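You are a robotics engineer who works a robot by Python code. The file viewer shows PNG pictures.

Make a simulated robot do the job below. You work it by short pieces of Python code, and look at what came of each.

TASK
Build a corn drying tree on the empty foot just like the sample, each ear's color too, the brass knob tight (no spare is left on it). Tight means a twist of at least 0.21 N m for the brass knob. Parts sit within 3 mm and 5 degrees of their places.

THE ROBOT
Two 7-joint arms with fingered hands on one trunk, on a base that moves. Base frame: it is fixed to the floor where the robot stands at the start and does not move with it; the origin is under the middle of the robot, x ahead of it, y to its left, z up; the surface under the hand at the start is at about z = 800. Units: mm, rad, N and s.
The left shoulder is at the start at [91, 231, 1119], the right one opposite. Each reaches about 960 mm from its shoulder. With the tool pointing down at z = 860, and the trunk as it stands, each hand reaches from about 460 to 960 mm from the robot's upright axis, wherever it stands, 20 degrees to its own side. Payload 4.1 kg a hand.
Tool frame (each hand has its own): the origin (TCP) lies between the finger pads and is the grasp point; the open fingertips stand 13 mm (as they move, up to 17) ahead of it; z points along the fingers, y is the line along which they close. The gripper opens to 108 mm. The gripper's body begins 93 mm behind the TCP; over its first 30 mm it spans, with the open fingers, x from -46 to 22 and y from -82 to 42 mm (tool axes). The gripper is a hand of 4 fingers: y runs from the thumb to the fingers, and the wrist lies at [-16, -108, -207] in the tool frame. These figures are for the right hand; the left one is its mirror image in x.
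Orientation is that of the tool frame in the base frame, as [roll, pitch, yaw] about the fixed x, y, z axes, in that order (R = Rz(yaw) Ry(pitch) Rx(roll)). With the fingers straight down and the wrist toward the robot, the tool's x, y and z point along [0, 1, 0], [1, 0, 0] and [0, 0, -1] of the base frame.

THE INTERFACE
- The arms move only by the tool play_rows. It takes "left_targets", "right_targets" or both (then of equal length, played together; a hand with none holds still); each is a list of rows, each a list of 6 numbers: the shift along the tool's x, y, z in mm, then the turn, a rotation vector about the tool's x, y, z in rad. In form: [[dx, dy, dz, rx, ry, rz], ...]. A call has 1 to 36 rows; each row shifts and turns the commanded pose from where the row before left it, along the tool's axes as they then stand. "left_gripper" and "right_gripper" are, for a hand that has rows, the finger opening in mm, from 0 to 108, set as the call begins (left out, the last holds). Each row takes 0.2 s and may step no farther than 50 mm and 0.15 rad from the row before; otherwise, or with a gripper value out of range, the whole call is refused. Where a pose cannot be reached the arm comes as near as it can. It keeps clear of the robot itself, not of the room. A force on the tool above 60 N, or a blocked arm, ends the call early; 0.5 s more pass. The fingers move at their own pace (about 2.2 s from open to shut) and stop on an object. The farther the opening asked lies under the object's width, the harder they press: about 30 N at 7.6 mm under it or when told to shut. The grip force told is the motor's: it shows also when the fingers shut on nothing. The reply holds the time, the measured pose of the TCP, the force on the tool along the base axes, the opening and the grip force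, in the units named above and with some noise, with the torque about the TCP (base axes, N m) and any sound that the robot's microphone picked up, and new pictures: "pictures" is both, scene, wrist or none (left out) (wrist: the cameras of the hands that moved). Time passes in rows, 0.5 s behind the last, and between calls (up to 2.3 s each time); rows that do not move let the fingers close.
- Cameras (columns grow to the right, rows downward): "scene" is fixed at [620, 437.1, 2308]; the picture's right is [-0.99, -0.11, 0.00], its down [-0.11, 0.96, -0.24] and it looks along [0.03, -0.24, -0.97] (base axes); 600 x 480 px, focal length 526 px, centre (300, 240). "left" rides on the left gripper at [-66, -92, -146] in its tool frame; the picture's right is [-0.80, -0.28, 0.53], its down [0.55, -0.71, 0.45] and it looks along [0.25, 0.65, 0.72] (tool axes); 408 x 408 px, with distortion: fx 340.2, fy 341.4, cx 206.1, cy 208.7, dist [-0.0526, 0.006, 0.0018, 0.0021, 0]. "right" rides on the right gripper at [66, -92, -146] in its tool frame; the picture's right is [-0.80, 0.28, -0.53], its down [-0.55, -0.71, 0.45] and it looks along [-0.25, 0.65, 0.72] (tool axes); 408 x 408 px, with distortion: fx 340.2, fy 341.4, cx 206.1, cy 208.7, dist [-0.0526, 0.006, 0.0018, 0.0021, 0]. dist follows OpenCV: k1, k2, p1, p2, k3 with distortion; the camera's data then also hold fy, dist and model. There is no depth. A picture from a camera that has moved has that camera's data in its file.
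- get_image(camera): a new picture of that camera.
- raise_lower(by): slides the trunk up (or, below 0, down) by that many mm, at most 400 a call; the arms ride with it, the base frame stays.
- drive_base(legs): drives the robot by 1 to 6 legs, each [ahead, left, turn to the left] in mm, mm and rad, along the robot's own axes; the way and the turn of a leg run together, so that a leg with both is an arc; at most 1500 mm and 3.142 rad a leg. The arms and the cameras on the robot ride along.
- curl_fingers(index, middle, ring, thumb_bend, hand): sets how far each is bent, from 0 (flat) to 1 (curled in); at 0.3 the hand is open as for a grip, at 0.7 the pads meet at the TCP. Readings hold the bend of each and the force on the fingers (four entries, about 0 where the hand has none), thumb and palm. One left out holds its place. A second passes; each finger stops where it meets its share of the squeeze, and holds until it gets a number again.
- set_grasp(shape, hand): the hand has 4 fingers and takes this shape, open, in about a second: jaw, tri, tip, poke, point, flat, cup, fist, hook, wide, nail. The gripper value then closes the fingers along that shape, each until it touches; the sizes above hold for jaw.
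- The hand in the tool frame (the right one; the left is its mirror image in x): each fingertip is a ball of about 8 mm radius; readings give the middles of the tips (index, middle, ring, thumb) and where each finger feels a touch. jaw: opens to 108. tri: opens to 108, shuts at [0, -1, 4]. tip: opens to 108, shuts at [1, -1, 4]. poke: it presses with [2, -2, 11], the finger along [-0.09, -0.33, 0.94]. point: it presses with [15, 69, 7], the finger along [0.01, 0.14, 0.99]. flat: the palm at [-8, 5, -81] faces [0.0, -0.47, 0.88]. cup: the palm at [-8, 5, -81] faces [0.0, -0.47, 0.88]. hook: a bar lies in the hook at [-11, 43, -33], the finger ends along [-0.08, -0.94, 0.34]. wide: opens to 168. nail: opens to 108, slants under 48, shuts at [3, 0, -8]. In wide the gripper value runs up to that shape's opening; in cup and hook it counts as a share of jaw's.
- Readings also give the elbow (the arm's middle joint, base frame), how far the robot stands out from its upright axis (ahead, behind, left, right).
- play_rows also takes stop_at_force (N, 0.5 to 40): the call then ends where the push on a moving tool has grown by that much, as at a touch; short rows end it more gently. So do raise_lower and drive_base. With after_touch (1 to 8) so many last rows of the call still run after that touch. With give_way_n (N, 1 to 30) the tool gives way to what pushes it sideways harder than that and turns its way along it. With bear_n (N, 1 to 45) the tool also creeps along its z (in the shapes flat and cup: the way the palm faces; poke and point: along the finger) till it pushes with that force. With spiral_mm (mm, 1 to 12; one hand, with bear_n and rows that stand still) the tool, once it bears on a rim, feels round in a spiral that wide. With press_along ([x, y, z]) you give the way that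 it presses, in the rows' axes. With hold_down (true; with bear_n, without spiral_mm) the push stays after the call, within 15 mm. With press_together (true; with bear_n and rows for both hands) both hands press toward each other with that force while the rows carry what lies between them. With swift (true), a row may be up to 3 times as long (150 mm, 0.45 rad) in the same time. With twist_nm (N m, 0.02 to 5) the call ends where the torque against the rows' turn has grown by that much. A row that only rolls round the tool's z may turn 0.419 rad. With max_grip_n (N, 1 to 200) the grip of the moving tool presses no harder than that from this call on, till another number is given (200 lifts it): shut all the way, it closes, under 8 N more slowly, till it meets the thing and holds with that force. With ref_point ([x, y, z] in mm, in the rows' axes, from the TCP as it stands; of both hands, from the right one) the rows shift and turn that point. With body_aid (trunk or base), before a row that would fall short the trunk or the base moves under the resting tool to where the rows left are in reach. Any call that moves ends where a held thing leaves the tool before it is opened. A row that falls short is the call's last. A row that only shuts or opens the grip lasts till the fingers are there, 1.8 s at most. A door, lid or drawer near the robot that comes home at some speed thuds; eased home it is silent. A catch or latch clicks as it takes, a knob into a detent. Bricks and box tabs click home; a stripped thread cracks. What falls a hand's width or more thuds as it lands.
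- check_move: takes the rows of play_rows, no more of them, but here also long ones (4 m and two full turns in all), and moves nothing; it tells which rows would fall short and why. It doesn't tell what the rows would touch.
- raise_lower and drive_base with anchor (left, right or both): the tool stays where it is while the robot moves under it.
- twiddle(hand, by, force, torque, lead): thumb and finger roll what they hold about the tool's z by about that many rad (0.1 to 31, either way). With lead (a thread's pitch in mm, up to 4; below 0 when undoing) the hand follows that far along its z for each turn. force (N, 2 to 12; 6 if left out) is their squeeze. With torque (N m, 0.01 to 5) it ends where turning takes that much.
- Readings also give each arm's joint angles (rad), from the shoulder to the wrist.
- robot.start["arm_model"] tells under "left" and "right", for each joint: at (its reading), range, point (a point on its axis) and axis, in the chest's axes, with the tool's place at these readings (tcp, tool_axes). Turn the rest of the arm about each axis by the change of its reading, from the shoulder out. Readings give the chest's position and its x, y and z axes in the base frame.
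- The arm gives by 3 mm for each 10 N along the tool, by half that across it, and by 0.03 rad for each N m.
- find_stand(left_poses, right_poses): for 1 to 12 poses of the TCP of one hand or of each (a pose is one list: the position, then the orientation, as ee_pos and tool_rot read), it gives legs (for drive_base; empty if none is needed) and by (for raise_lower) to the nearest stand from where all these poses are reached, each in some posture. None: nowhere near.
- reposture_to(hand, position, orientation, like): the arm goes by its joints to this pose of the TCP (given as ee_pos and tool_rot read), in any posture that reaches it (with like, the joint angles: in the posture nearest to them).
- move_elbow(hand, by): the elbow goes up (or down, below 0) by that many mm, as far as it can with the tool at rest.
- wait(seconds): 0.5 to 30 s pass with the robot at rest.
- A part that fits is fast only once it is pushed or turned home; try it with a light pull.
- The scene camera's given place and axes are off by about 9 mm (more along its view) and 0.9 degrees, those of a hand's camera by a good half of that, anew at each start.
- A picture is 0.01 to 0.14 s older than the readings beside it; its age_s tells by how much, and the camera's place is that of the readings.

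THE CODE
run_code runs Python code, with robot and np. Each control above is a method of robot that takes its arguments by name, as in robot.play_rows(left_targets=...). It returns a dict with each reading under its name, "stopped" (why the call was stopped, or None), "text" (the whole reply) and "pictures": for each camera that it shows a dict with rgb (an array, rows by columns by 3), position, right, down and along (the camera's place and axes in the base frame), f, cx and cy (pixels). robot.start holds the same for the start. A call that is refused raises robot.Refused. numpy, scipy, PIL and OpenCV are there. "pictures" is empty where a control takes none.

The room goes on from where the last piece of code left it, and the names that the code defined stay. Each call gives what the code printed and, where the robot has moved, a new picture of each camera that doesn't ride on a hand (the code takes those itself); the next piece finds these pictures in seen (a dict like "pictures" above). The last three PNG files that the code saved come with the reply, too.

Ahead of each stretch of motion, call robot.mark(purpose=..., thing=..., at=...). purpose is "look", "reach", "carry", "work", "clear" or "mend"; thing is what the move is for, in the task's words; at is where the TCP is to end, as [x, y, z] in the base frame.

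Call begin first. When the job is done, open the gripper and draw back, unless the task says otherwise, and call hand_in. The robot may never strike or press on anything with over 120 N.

Request:
begin()

```text
The code runs in /workdir/runs/start0.
time_s: 0.0
left_ee_pos: [476.9, 101.2, 1107.2]
left_tool_rot: [-3.142, -0.001, 1.571]
left_ft_force: [-0.1, 0.0, 0.1]
left_wrist_torque: [0.0, -0.01, -0.01]
left_opening: 107.2
left_grasp_force: 0.0
left_shape: jaw
left_bend: [0.3, 0.3, 0.3, 0.3]
left_finger forces: [0.0, 0.0, 0.0, 0.0, 0.1, 0.1]
left_fingertips: [[-9.5, 61.9, 3.8], [10.3, 61.6, 3.6], [28.2, 62.3, 0.2], [7.2, -60.4, 1.1]]
left_joint angles: [1.813, 1.091, -1.033, 2.096, -1.641, 1.684, -1.74]
left_elbow: [363.4, 447.0, 1274.8]
right_ee_pos: [574.9, -360.5, 1126.3]
right_tool_rot: [-3.14, -0.002, 1.57]
right_ft_force: [0.1, 0.8, 0.9]
right_wrist_torque: [0.0, 0.01, -0.03]
right_opening: 107.9
right_grasp_force: 0.0
right_shape: jaw
right_bend: [0.3, 0.3, 0.3, 0.3]
right_finger forces: [0.0, 0.0, 0.1, 0.1, 0.1, 0.1]
right_fingertips: [[8.4, 61.3, 4.7], [-9.9, 61.2, 3.5], [-28.0, 61.9, -0.2], [-7.2, -61.1, 2.6]]
right_joint angles: [1.138, 1.426, -0.412, 1.738, -1.723, 1.646, -2.601]
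right_elbow: [259.3, -575.7, 1158.7]
trunk travel left (down, up): [-600.0, 340.0]
robot x, y, heading: [-4.0, -1.7, -0.001]
stands out: [656.0, 289.0, 518.0, 652.0]
chest position: [4.1, -1.2, 1093.8]
chest axes: [[1.0, 0.0, -0.0037], [0.0, 1.0, 0.001], [0.0037, -0.001, 1.0]]
at 0 s; pictures: scene
```

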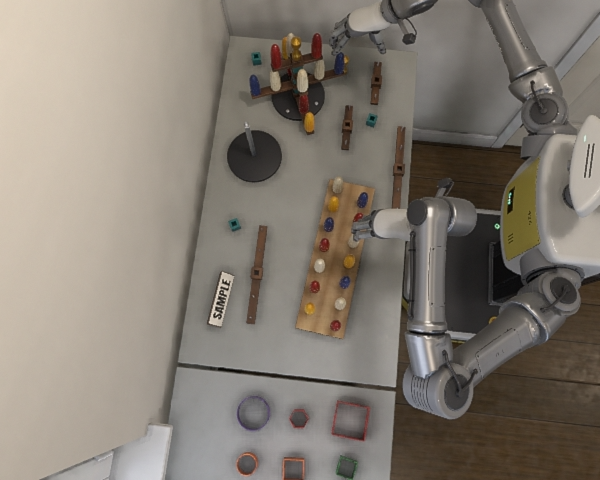

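```python
from PIL import Image
import cv2, json
print(robot.start.keys())
print(json.dumps(robot.start["arm_model"])[:3000])
pics={}
for c in ["scene","left","right"]:
    r=robot.get_image(camera=c)
    print(r.keys())
    p=r["pictures"][c]; pics[c]=p
    print({k:v for k,v in p.items() if k!='rgb'})
    Image.fromarray(p["rgb"]).resize((p["rgb"].shape[1]*2,p["rgb"].shape[0]*2),Image.LANCZOS).save(f"{c}.png")
```

```text
dict_keys(['stopped', 'text', 'time_s', 'left_ee_pos', 'left_tool_rot', 'left_ft_force', 'left_wrist_torque', 'left_opening', 'left_grasp_force', 'left_shape', 'left_bend', 'left_finger forces', 'left_fingertips', 'left_joint angles', 'left_elbow', 'right_ee_pos', 'right_tool_rot', 'right_ft_force', 'right_wrist_torque', 'right_opening', 'right_grasp_force', 'right_shape', 'right_bend', 'right_finger forces', 'right_fingertips', 'right_joint angles', 'right_elbow', 'trunk travel left (down, up)', 'robot x, y, heading', 'stands out', 'chest position', 'chest axes', 'pictures', 'arm_model'])
{"left": {"at": [1.81252, 1.09118, -1.03306, 2.09562, -1.64009, 1.68459, -1.74009], "range": [[-1.15192, 2.96706], [-0.40143, 2.56563], [-2.56563, 2.56563], [0.03491, 2.51327], [-2.86234, 2.86234], [-2.00713, 2.00713], [-3.00197, 3.00197]], "point": [[66.0, 166.7, 0.4], [87.0, 232.4, 26.2], [165.2, 304.7, 69.0], [362.6, 449.4, 182.8], [395.4, 351.1, 220.3], [358.8, 120.3, 224.6], [392.1, 120.2, 180.9]], "axis": [[0.0011, -0.9556, -0.2946], [-0.2429, -0.286, 0.9269], [-0.6811, -0.6301, -0.3729], [0.5624, -0.1241, -0.8175], [-0.0644, 0.9791, -0.193], [0.7835, 0.1694, 0.5979], [-0.6067, 0.0007, 0.7949]], "slides": [false, false, false, false, false, false, false], "tcp": [468.3, 103.9, 18.4], "tool_axes": [[-0.0003, 1.0, -0.0012], [1.0, 0.0003, 0.0062], [0.0062, -0.0012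, -1.0]]}, "right": {"at": [1.13813, 1.42558, -0.4112, 1.73905, -1.72212, 1.64515, -2.60019], "range": [[-1.15192, 2.96706], [-0.40143, 2.56563], [-2.56563, 2.56563], [0.03491, 2.51327], [-2.86234, 2.86234], [-2.00713, 2.00713], [-3.00197, 3.00197]], "point": [[66.0, -164.6, 0.7], [85.7, -234.5, 12.9], [130.5, -339.6, 24.0], [257.6, -573.4, 68.9], [340.5, -545.6, 136.0], [456.1, -374.3, 245.2], [489.5, -374.4, 201.5]], "axis": [[-0.0011, -0.9551, 0.2964], [-0.4161, -0.2691, -0.8686], [0.3905, -0.9155, 0.0966], [-0.5865, -0.1666, 0.7927], [0.6342, 0.5144, 0.5773], [-0.4096, 0.8568, -0.3133], [0.6068, -0.0006, -0.7949]], "slides": [false, false, false, false, false, false, false], "tcp": [565.6, -358.3, 38.9], "tool_axes": [[-0.0001, 1.0, -0.0008], [1.0, 0.0001, 0.0062], [0.0062, -0.0008, -1.0]]}}
dict_keys(['stopped', 'text', 'taken', 'pictures'])
{'position': array([ 620. ,  437.1, 2308. ]), 'right': array([-0.9937, -0.1123,  0.    ]), 'down': array([-0.109 ,  0.9645, -0.2407]), 'along': array([ 0.027 , -0.2392, -0.9706]), 'f': 526.1, 'cx': 300.0, 'cy': 240.0, 'age_s': 0.063}
dict_keys(['stopped', 'text', 'taken', 'pictures'])
{'position': array([ 384.2,   35.8, 1253.7]), 'right': array([-0.2828, -0.7982, -0.5319]), 'down': array([-0.707 ,  0.5482, -0.4467]), 'along': array([ 0.6482,  0.2497, -0.7193]), 'f': 340.2, 'cx': 206.1, 'cy': 208.7, 'fy': 341.4, 'dist': array([-0.0526,  0.006 ,  0.0018,  0.0021,  0.    ]), 'model': 'radial', 'age_s': 0.022}
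dict_keys(['stopped', 'text', 'taken', 'pictures'])
{'position': array([ 481.9, -294.9, 1272.2]), 'right': array([ 0.2833, -0.798 ,  0.5319]), 'down': array([-0.7063, -0.5489, -0.4471]), 'along': array([ 0.6487, -0.249 , -0.7192]), 'f': 340.2, 'cx': 206.1, 'cy': 208.7, 'fy': 341.4, 'dist': array([-0.0526,  0.006 ,  0.0018,  0.0021,  0.    ]), 'model': 'radial', 'age_s': 0.023}
at 0 s; pictures: scene.png, left.png, right.png
```

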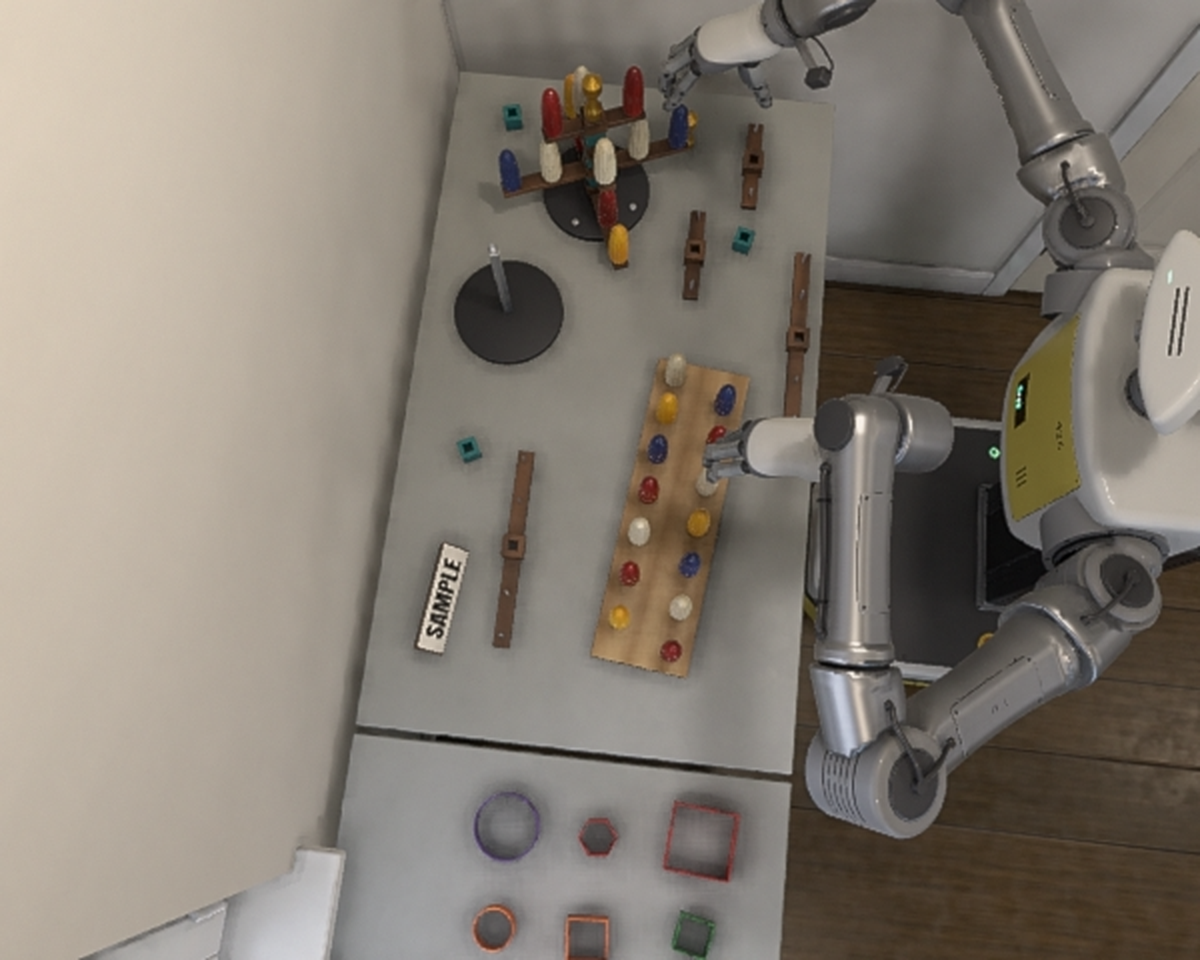

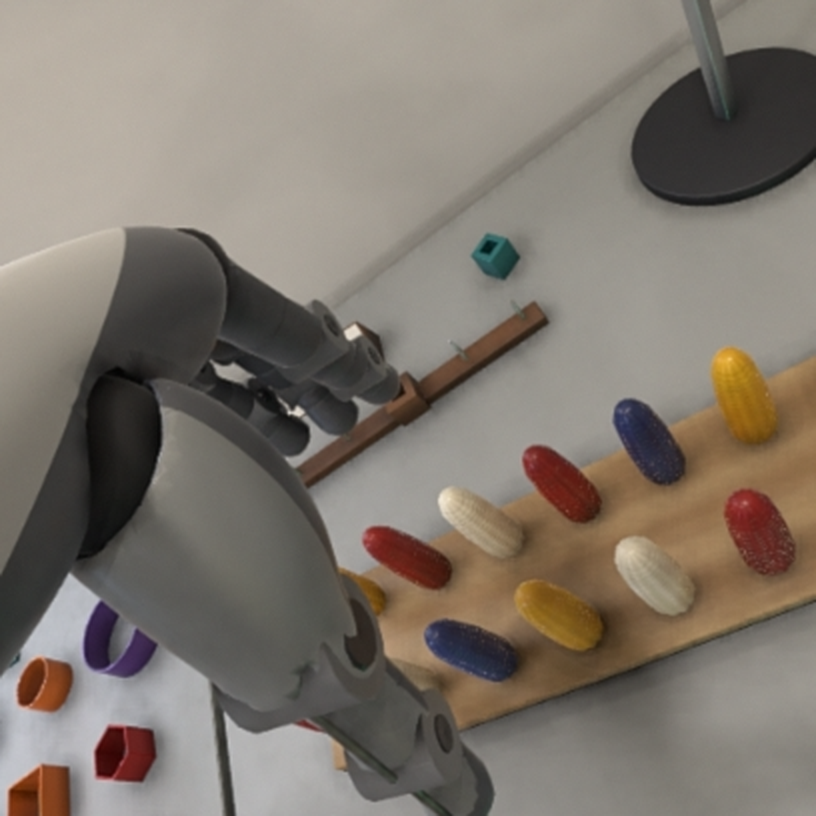

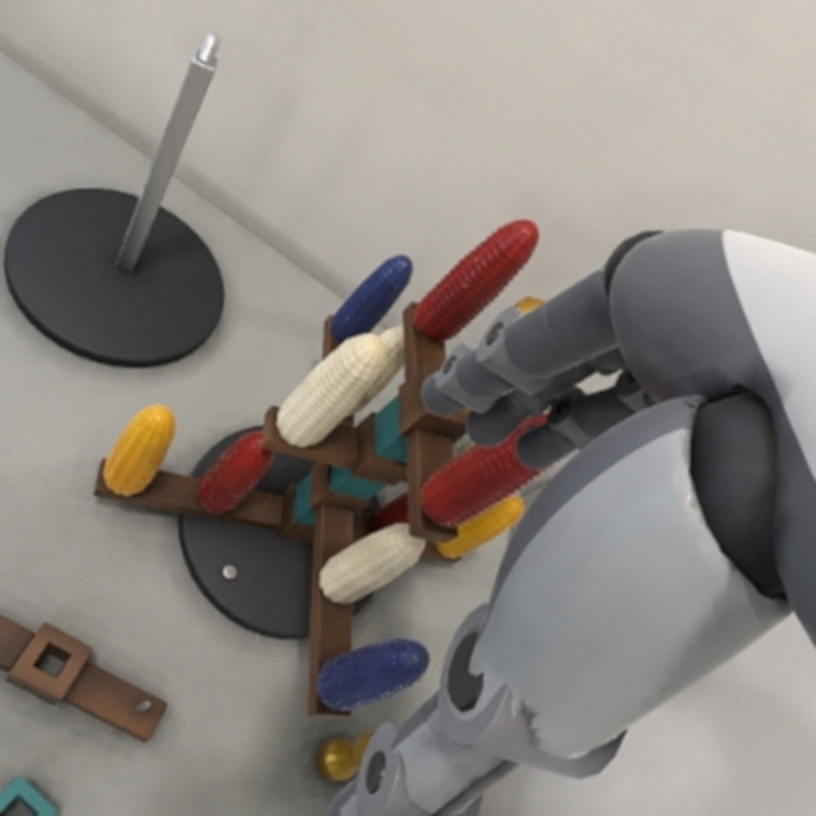

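```python
from scipy.spatial.transform import Rotation as Rot
def grab(c,n=1):
    ims=[]
    for i in range(n):
        p=robot.get_image(camera=c)["pictures"][c]; ims.append(p["rgb"].astype(float))
    p=dict(p); p["rgb"]=np.clip(np.mean(ims,0),0,255).astype(np.uint8); p['cam']=c
    return p
def crop(p,box,s,name,grid=True,gamma=1.0):
    x0,y0,x1,y1=box
    a=p["rgb"][y0:y1,x0:x1]
    if gamma!=1.0: a=(255*(a/255.)**gamma).astype(np.uint8)
    im=cv2.resize(a,None,fx=s,fy=s,interpolation=cv2.INTER_CUBIC)
    if grid:
        st=10 if s>=6 else 20
        for x in range((x0//st+1)*st,x1,st):
            X=int((x-x0+0.5)*s); cv2.line(im,(X,0),(X,8),(255,255,0),1); cv2.putText(im,str(x),(X-12,20),cv2.FONT_HERSHEY_SIMPLEX,0.38,(255,255,0),1)
        for y in range((y0//st+1)*st,y1,st):
            Y=int((y-y0+0.5)*s); cv2.line(im,(0,Y),(8,Y),(255,255,0),1); cv2.putText(im,str(y),(10,Y+4),cv2.FONT_HERSHEY_SIMPLEX,0.38,(255,255,0),1)
    if name: Image.fromarray(im).save(name)
    return im
S0=grab("scene",12); L0=grab("left",6); R0=grab("right",6)
crop(S0,(220,20,420,200),6,"a.png",gamma=0.8)
crop(S0,(195,165,425,350),5,"b.png",gamma=0.8)
crop(R0,(0,80,300,408),4,"c.png",gamma=0.8)
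```

```text
at 0 s; pictures: a.png, b.png, c.png
```

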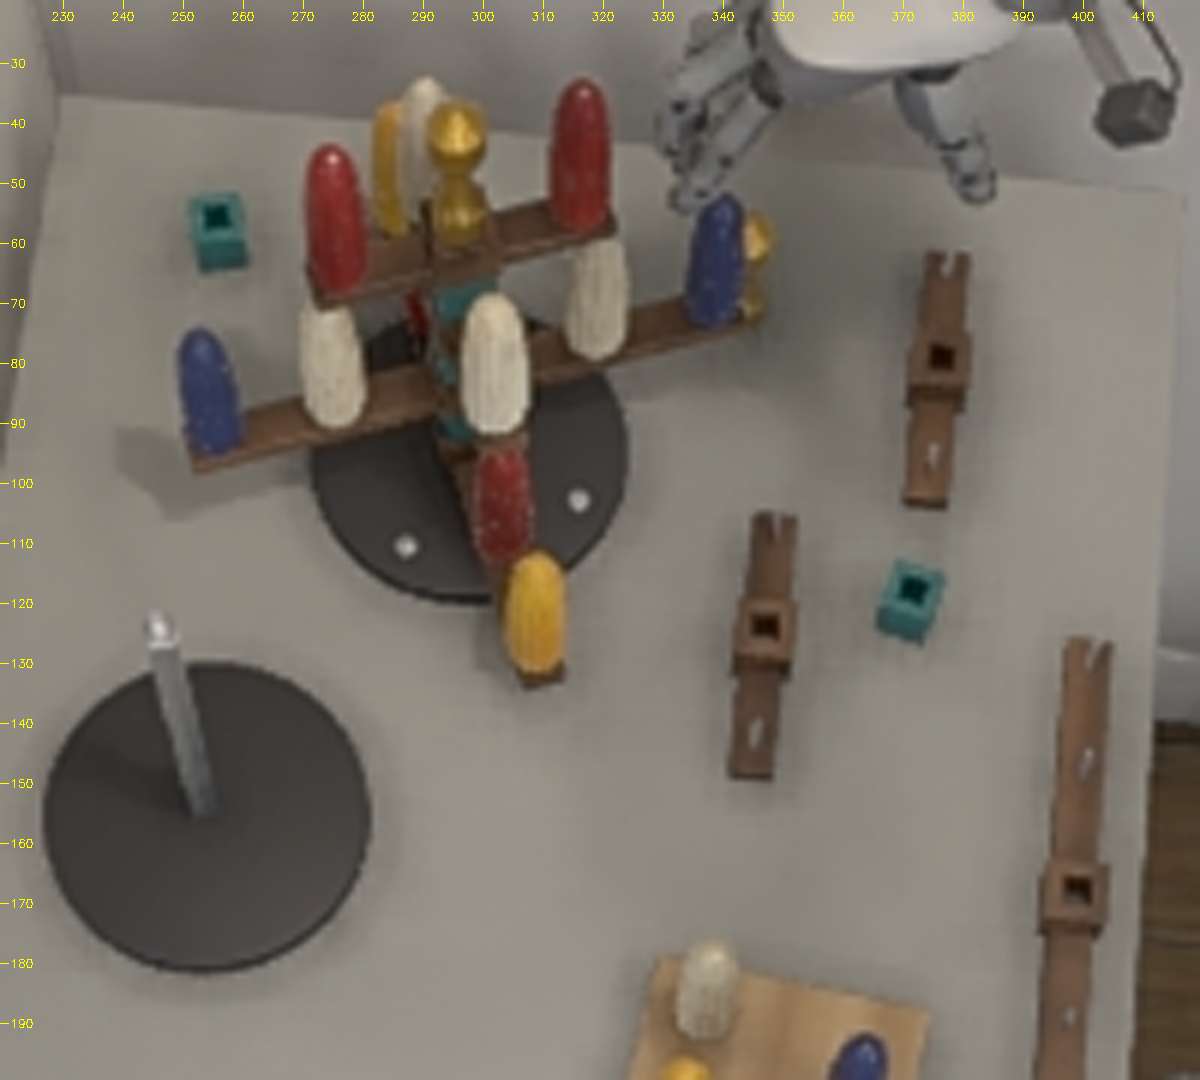

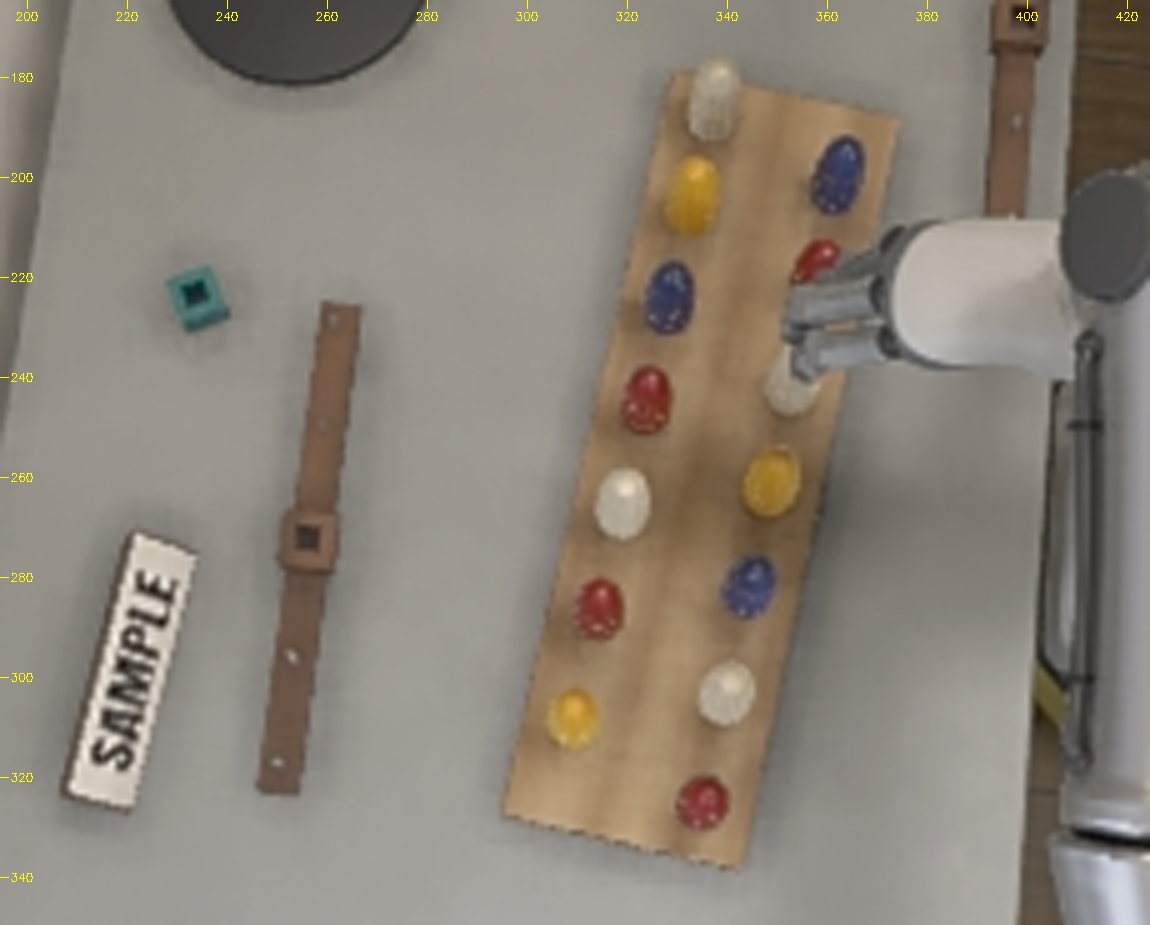

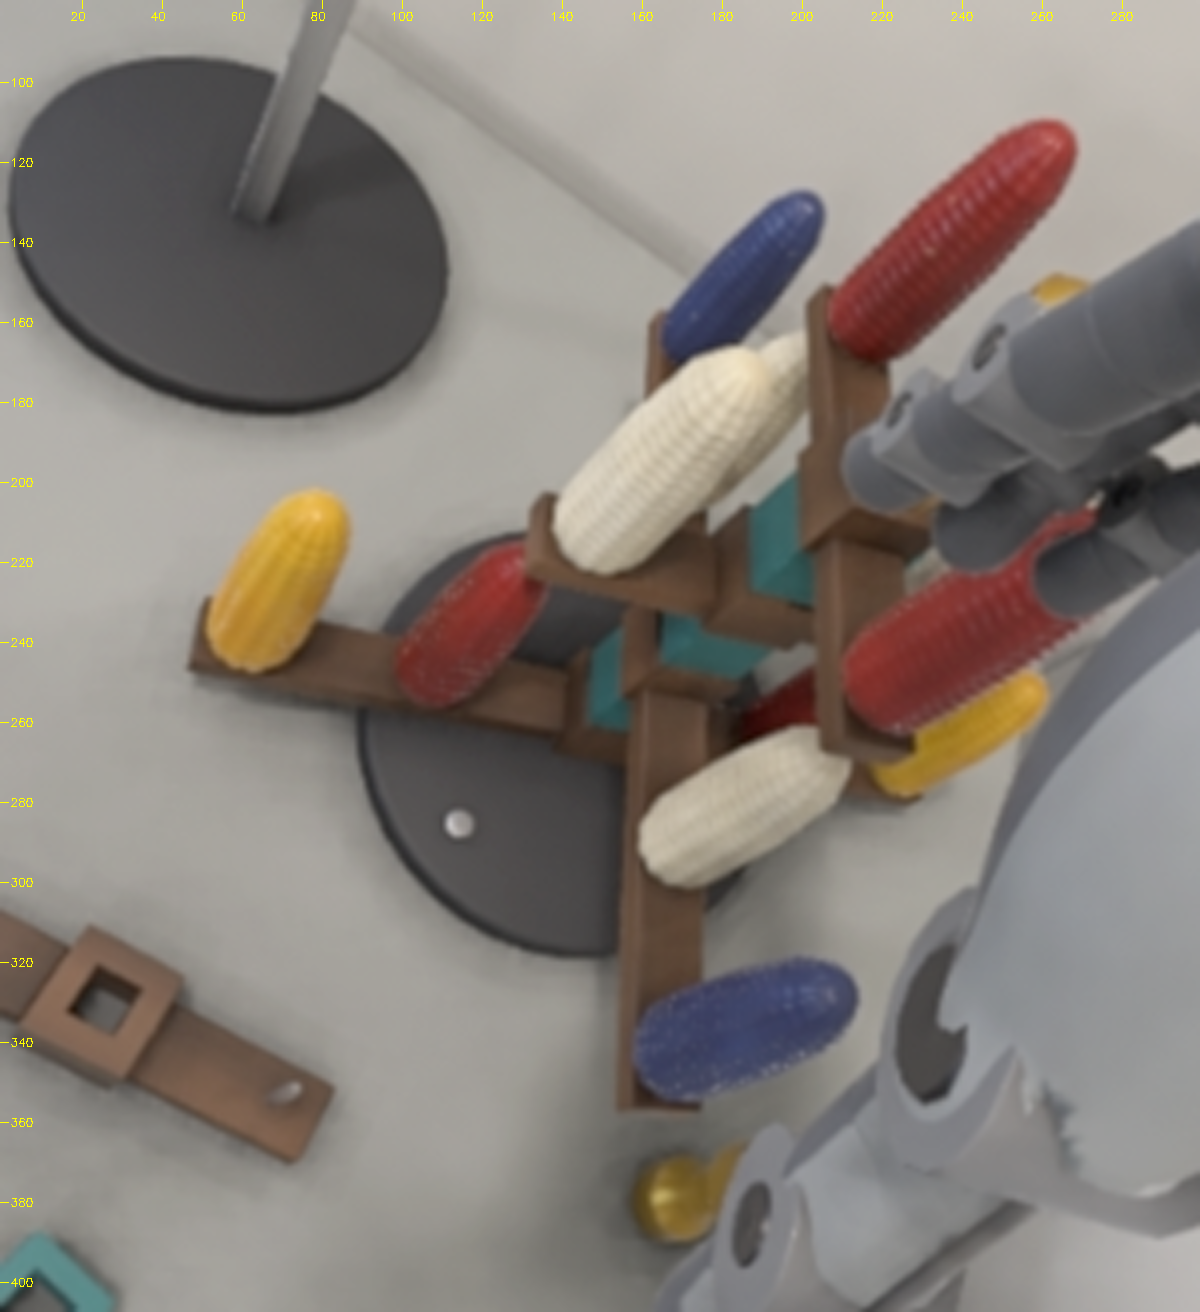

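```python
def camR(p): return np.array([p['right'],p['down'],p['along']]).T
def ray(p,u,v):
    fy=p.get('fy',p['f'])
    if 'dist' in p:
        K=np.array([[p['f'],0,p['cx']],[0,fy,p['cy']],[0,0,1]])
        x,y=cv2.undistortPoints(np.array([[[u,v]]],float),K,np.array(p['dist']))[0,0]
    else: x,y=(u-p['cx'])/p['f'],(v-p['cy'])/fy
    d=camR(p)@np.array([x,y,1.]); return np.array(p['position'],float),d/np.linalg.norm(d)
def onz(p,u,v,z):
    o,d=ray(p,u,v); return o+d*(z-o[2])/d[2]
def proj(p,X):
    X=np.atleast_2d(X).astype(float); c=(X-p['position'])@camR(p)
    x,y=c[:,0]/c[:,2],c[:,1]/c[:,2]
    if 'dist' in p:
        k1,k2,p1,p2,k3=p['dist']; r2=x*x+y*y; k=1+k1*r2+k2*r2*r2
        x,y=x*k+2*p1*x*y+p2*(r2+2*x*x), y*k+p1*(r2+2*y*y)+2*p2*x*y
    return np.stack([p['f']*x+p['cx'],p.get('fy',p['f'])*y+p['cy']],1)
def tri(obs):
    A=np.zeros((3,3));b=np.zeros(3);rs=[]
    for p,u,v in obs:
        o,d=ray(p,u,v);M=np.eye(3)-np.outer(d,d);A+=M;b+=M@o;rs.append((M,o))
    X=np.linalg.solve(A,b); return X,[round(float(np.linalg.norm(M@(X-o))),1) for M,o in rs]
np.set_printoptions(precision=1,suppress=True,linewidth=160)
print('post base',tri([(S0,253.5,154),(R0,63,132),(L0,361,57)]))
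print('post base LR',tri([(R0,63,132),(L0,361,57)]))
print('post top',tri([(S0,246,123),(R0,106,19)]))
for n,(u,v,z) in dict(spA=(255.5,55.5,830),spB=(371.5,117.7,830),spC=(233.5,223,830),sh1=(376.3,78.7,820),sh2=(347,123.7,820),lg1=(399,167.5,820),lg2=(256,272.3,820),knob=(345,59,850),sample=(297.5,95,810),foot=(254,155.5,810),
   tabl1=(230,35,800),tabl2=(416,51,800),tabl3=(179,363,800),tabl4=(396,386,800)).items():
    print(n,onz(S0,u,v,z))
crop(L0,(180,0,408,240),5,"a.png",gamma=0.8)
crop(L0,(150,160,408,390),4,"b.png",gamma=0.8)
crop(R0,(0,0,150,200),6,"c.png",gamma=0.8)
```

```text
post base (array([ 836.5, -174.4,  836. ]), [6.8, 8.2, 9.9])
post base LR (array([ 858.5, -175.9,  816.7]), [4.0, 4.0])
post top (array([ 834.8, -178.9, 1040. ]), [4.9, 4.9])
spA [ 869.  -510.1  830. ]
spB [ 486.3 -336.4  830. ]
spC [859.7  43.9 830. ]
sh1 [ 481.1 -477.5  820. ]
sh2 [ 558.9 -313.   820. ]
lg1 [ 389.9 -187.1  820. ]
lg2 [776.2 179.5 820. ]
knob [ 586.3 -516.5  850. ]
sample [ 722.3 -398.6  810. ]
foot [ 831.2 -180.6  810. ]
tabl1 [ 966.9 -595.   800. ]
tabl2 [ 359.1 -604.1  800. ]
tabl3 [957.9 454.9 800. ]
tabl4 [351.7 448.7 800. ]
at 0 s; pictures: a.png, b.png, c.png
```

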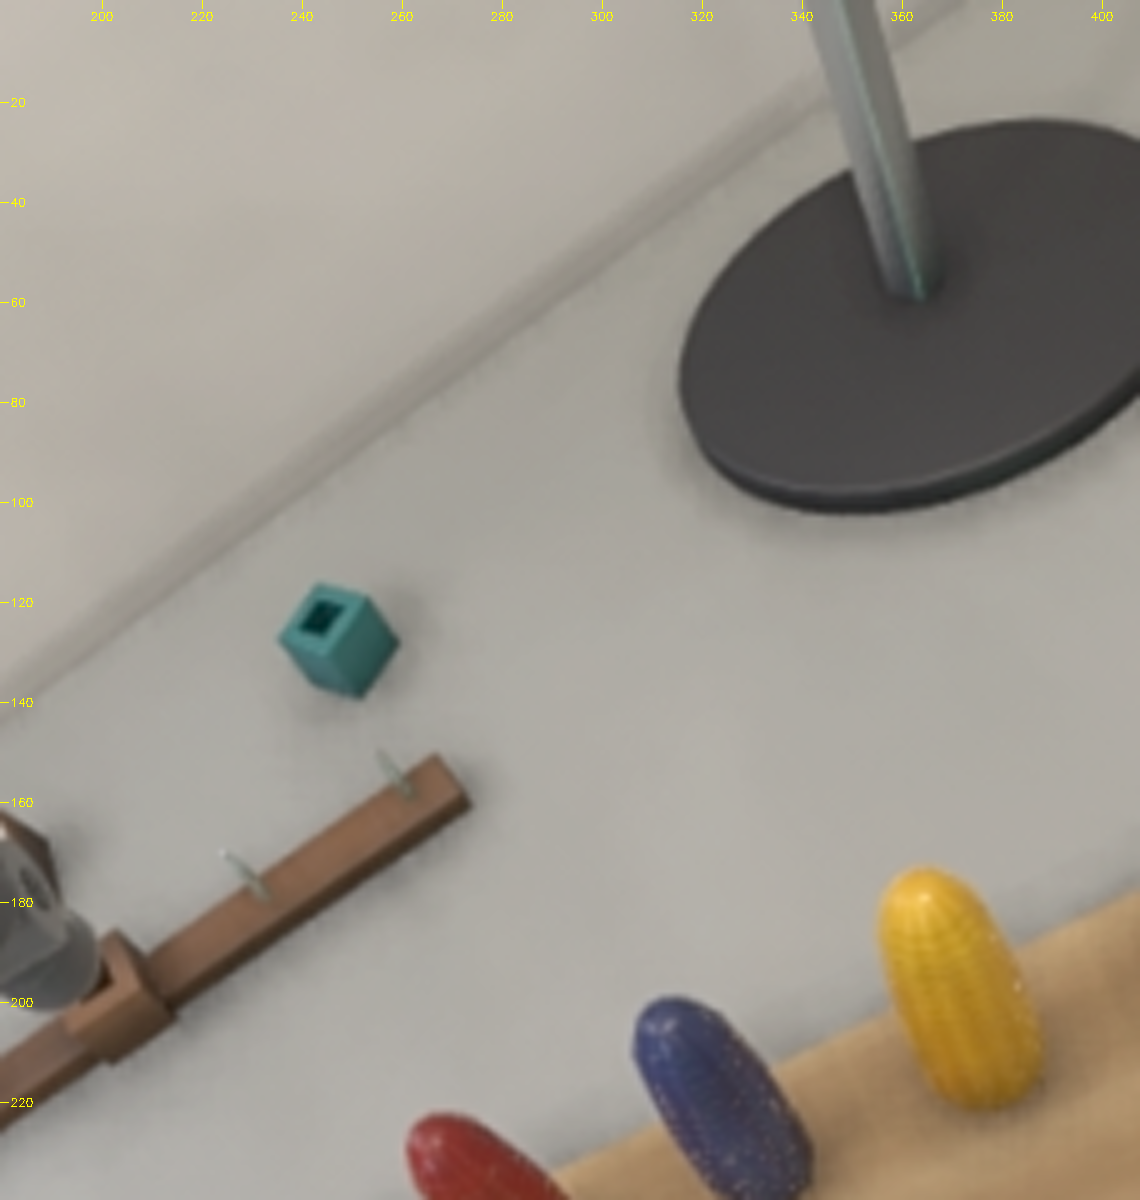

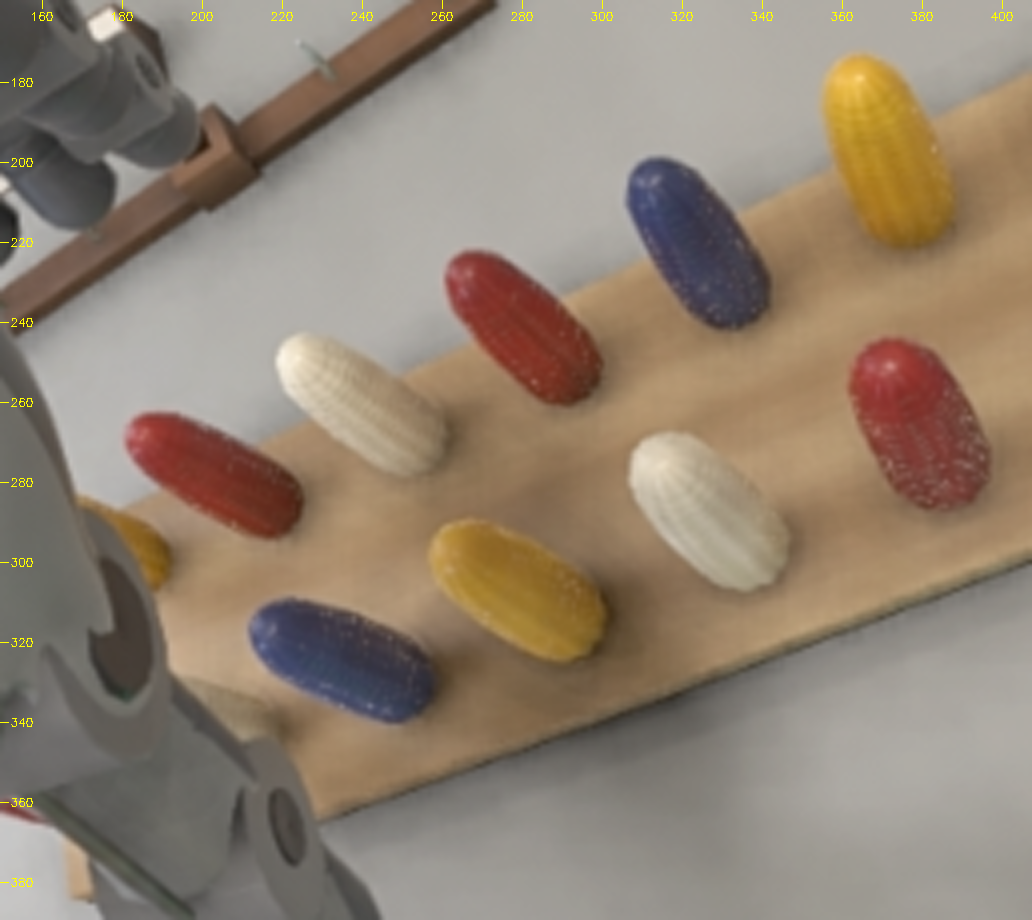

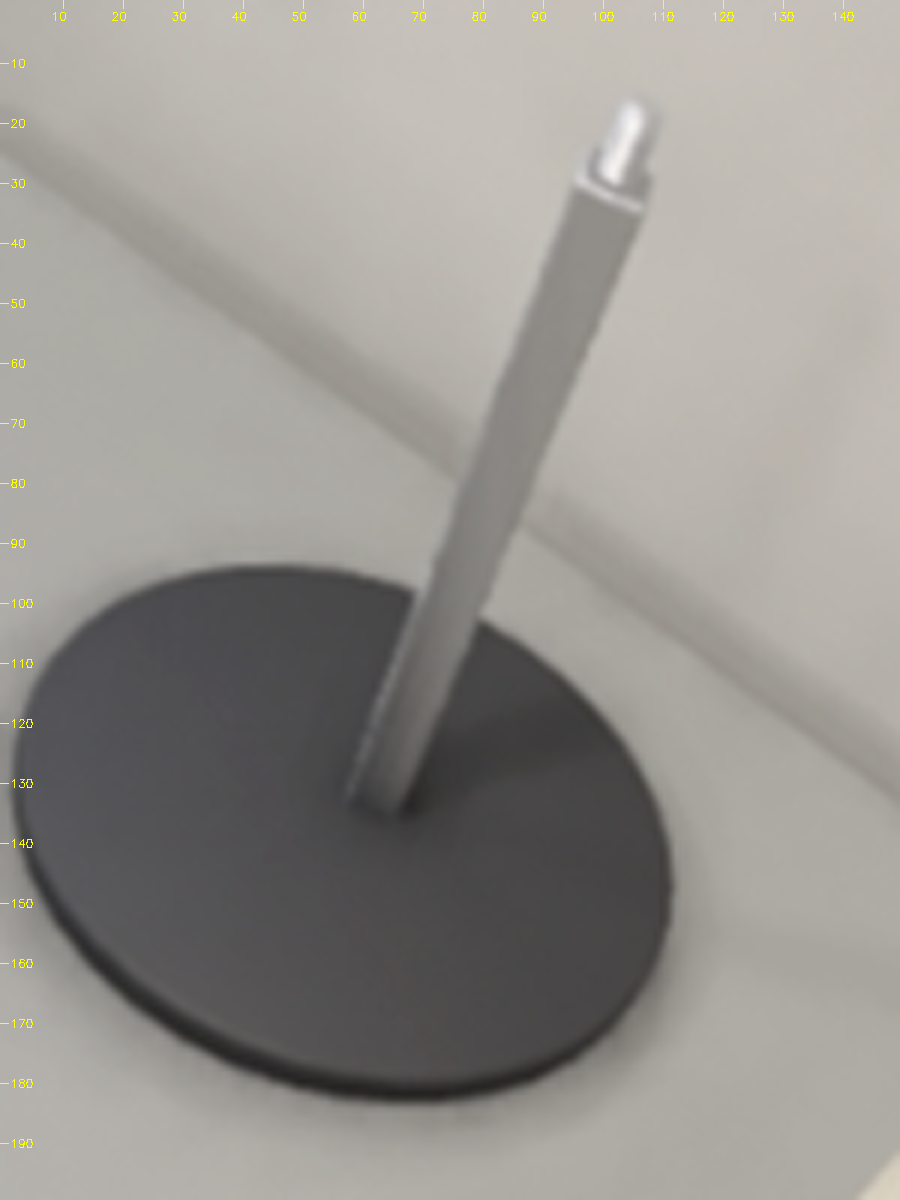

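```python
import inspect, os, time
print([m for m in dir(robot) if not m.startswith('_')])
ps=[robot.get_image(camera='right') for i in range(8)]
print(ps[0]['text'], ps[0]['taken'])
np.set_printoptions(precision=4)
print(np.array([np.r_[p['pictures']['right']['position'],p['pictures']['right']['along']] for p in ps]))
np.set_printoptions(precision=1)
for n,(u,v,z) in dict(wallR1=(415,141,0),wallR2=(495,147,0),basefront=(403,300,250),base1=(480,212,250),base2=(470,337,250),
  lg1a=(401,126,810),lg2a=(263,225.3,810),lg2b=(250.2,323.2,810),sh1a=(377.3,61.7,810),sh1b=(373.8,103.3,810),sh2a=(348.8,105.2,810),sh2b=(344.7,148.7,810),
  r1=(329,179,815),r2=(374.5,188.5,815),r3=(343,338,815),r4=(295,327.5,815)).items():
    print(n,onz(S0,u,v,z))
print(os.cpu_count())
crop(S0,(380,100,600,400),4,"a.png",gamma=0.7)
crop(S0,(130,0,450,120),4,"b.png",gamma=1.0)
```

```text
['Refused', 'start']
taken 
[[ 481.9    -294.9    1272.2       0.6487   -0.249    -0.7192]
 [ 481.9    -294.9    1272.2       0.6487   -0.249    -0.7192]
 [ 481.9    -294.9    1272.2       0.6487   -0.249    -0.7192]
 [ 481.9    -294.9    1272.2       0.6487   -0.249    -0.7192]
 [ 481.9    -294.9    1272.2       0.6487   -0.249    -0.7192]
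 [ 481.9    -294.9    1272.2       0.6487   -0.249    -0.7192]
 [ 481.9    -294.9    1272.2       0.6487   -0.249    -0.7192]
 [ 481.9    -294.9    1272.2       0.6487   -0.249    -0.7192]]
wallR1 [ 196.7 -673.5    0. ]
wallR2 [-180.9 -685.3    0. ]
basefront [248.9 125.3 250. ]
base1 [ -40.  -269.7  250. ]
base2 [-17.1 239.1 250. ]
lg1a [ 391.4 -329.1  810. ]
lg2a [775.3  35.7 810. ]
lg2b [774.2 324.2 810. ]
sh1a [ 481.7 -544.5  810. ]
sh1b [ 481.3 -396.9  810. ]
sh2a [ 558.6 -381.6  810. ]
sh2b [ 557.9 -234.   810. ]
r1 [ 596.  -128.7  815. ]
r2 [ 457.5 -113.9  815. ]
r3 [510.4 336.1 815. ]
r4 [647.1 322.3 815. ]
2
at 0 s; pictures: a.png, b.png
```

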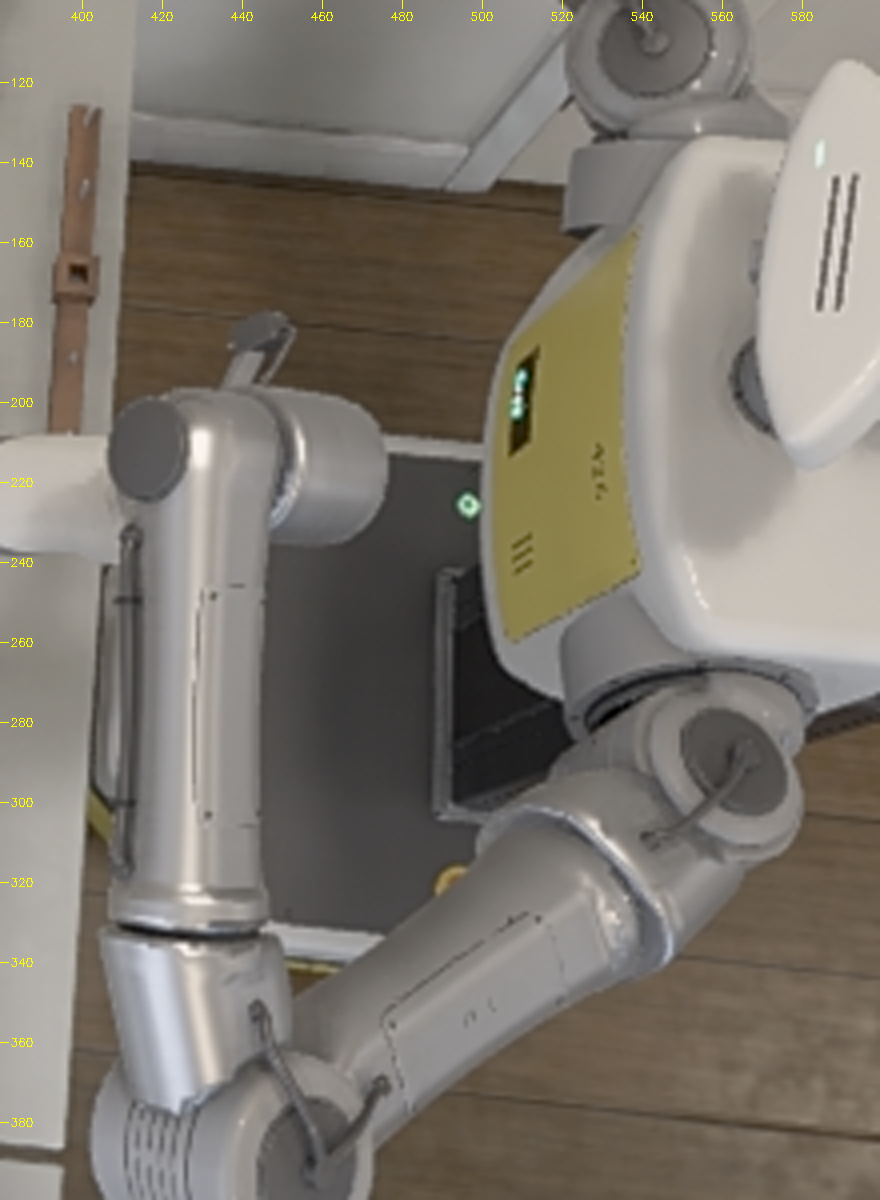

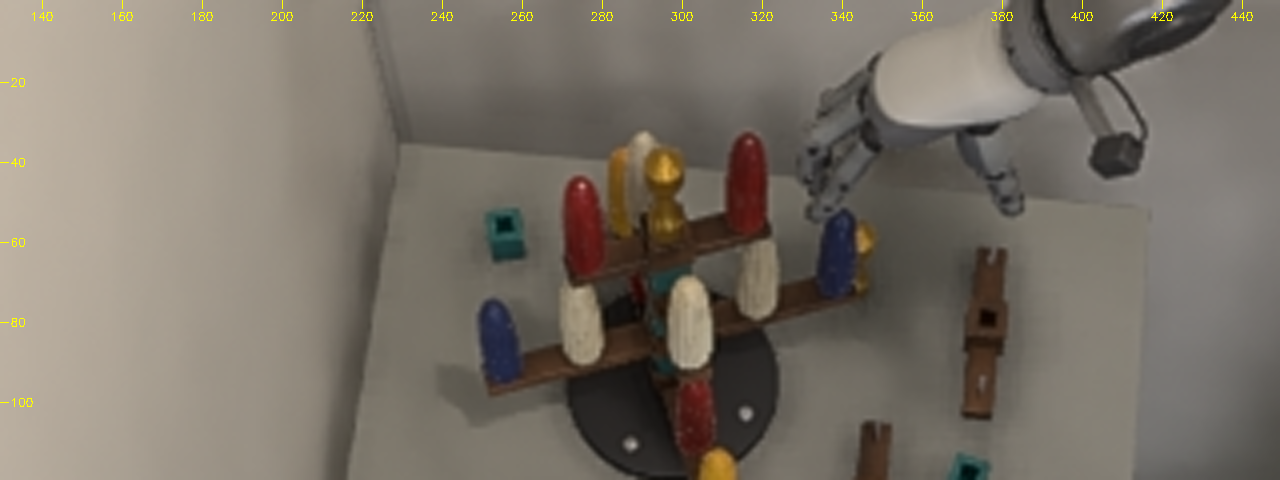

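```python
crop(R0,(0,295,100,408),10,"a.png",gamma=0.8)
crop(R0,(120,140,260,300),7,"b.png",gamma=0.7)
a=crop(L0,(225,105,285,190),12,None,gamma=0.8); b=crop(L0,(180,150,225,235),12,None,gamma=0.8)
Image.fromarray(np.hstack([a,b])).save("c.png")
```

```text
at 0 s; pictures: a.png, b.png, c.png
```

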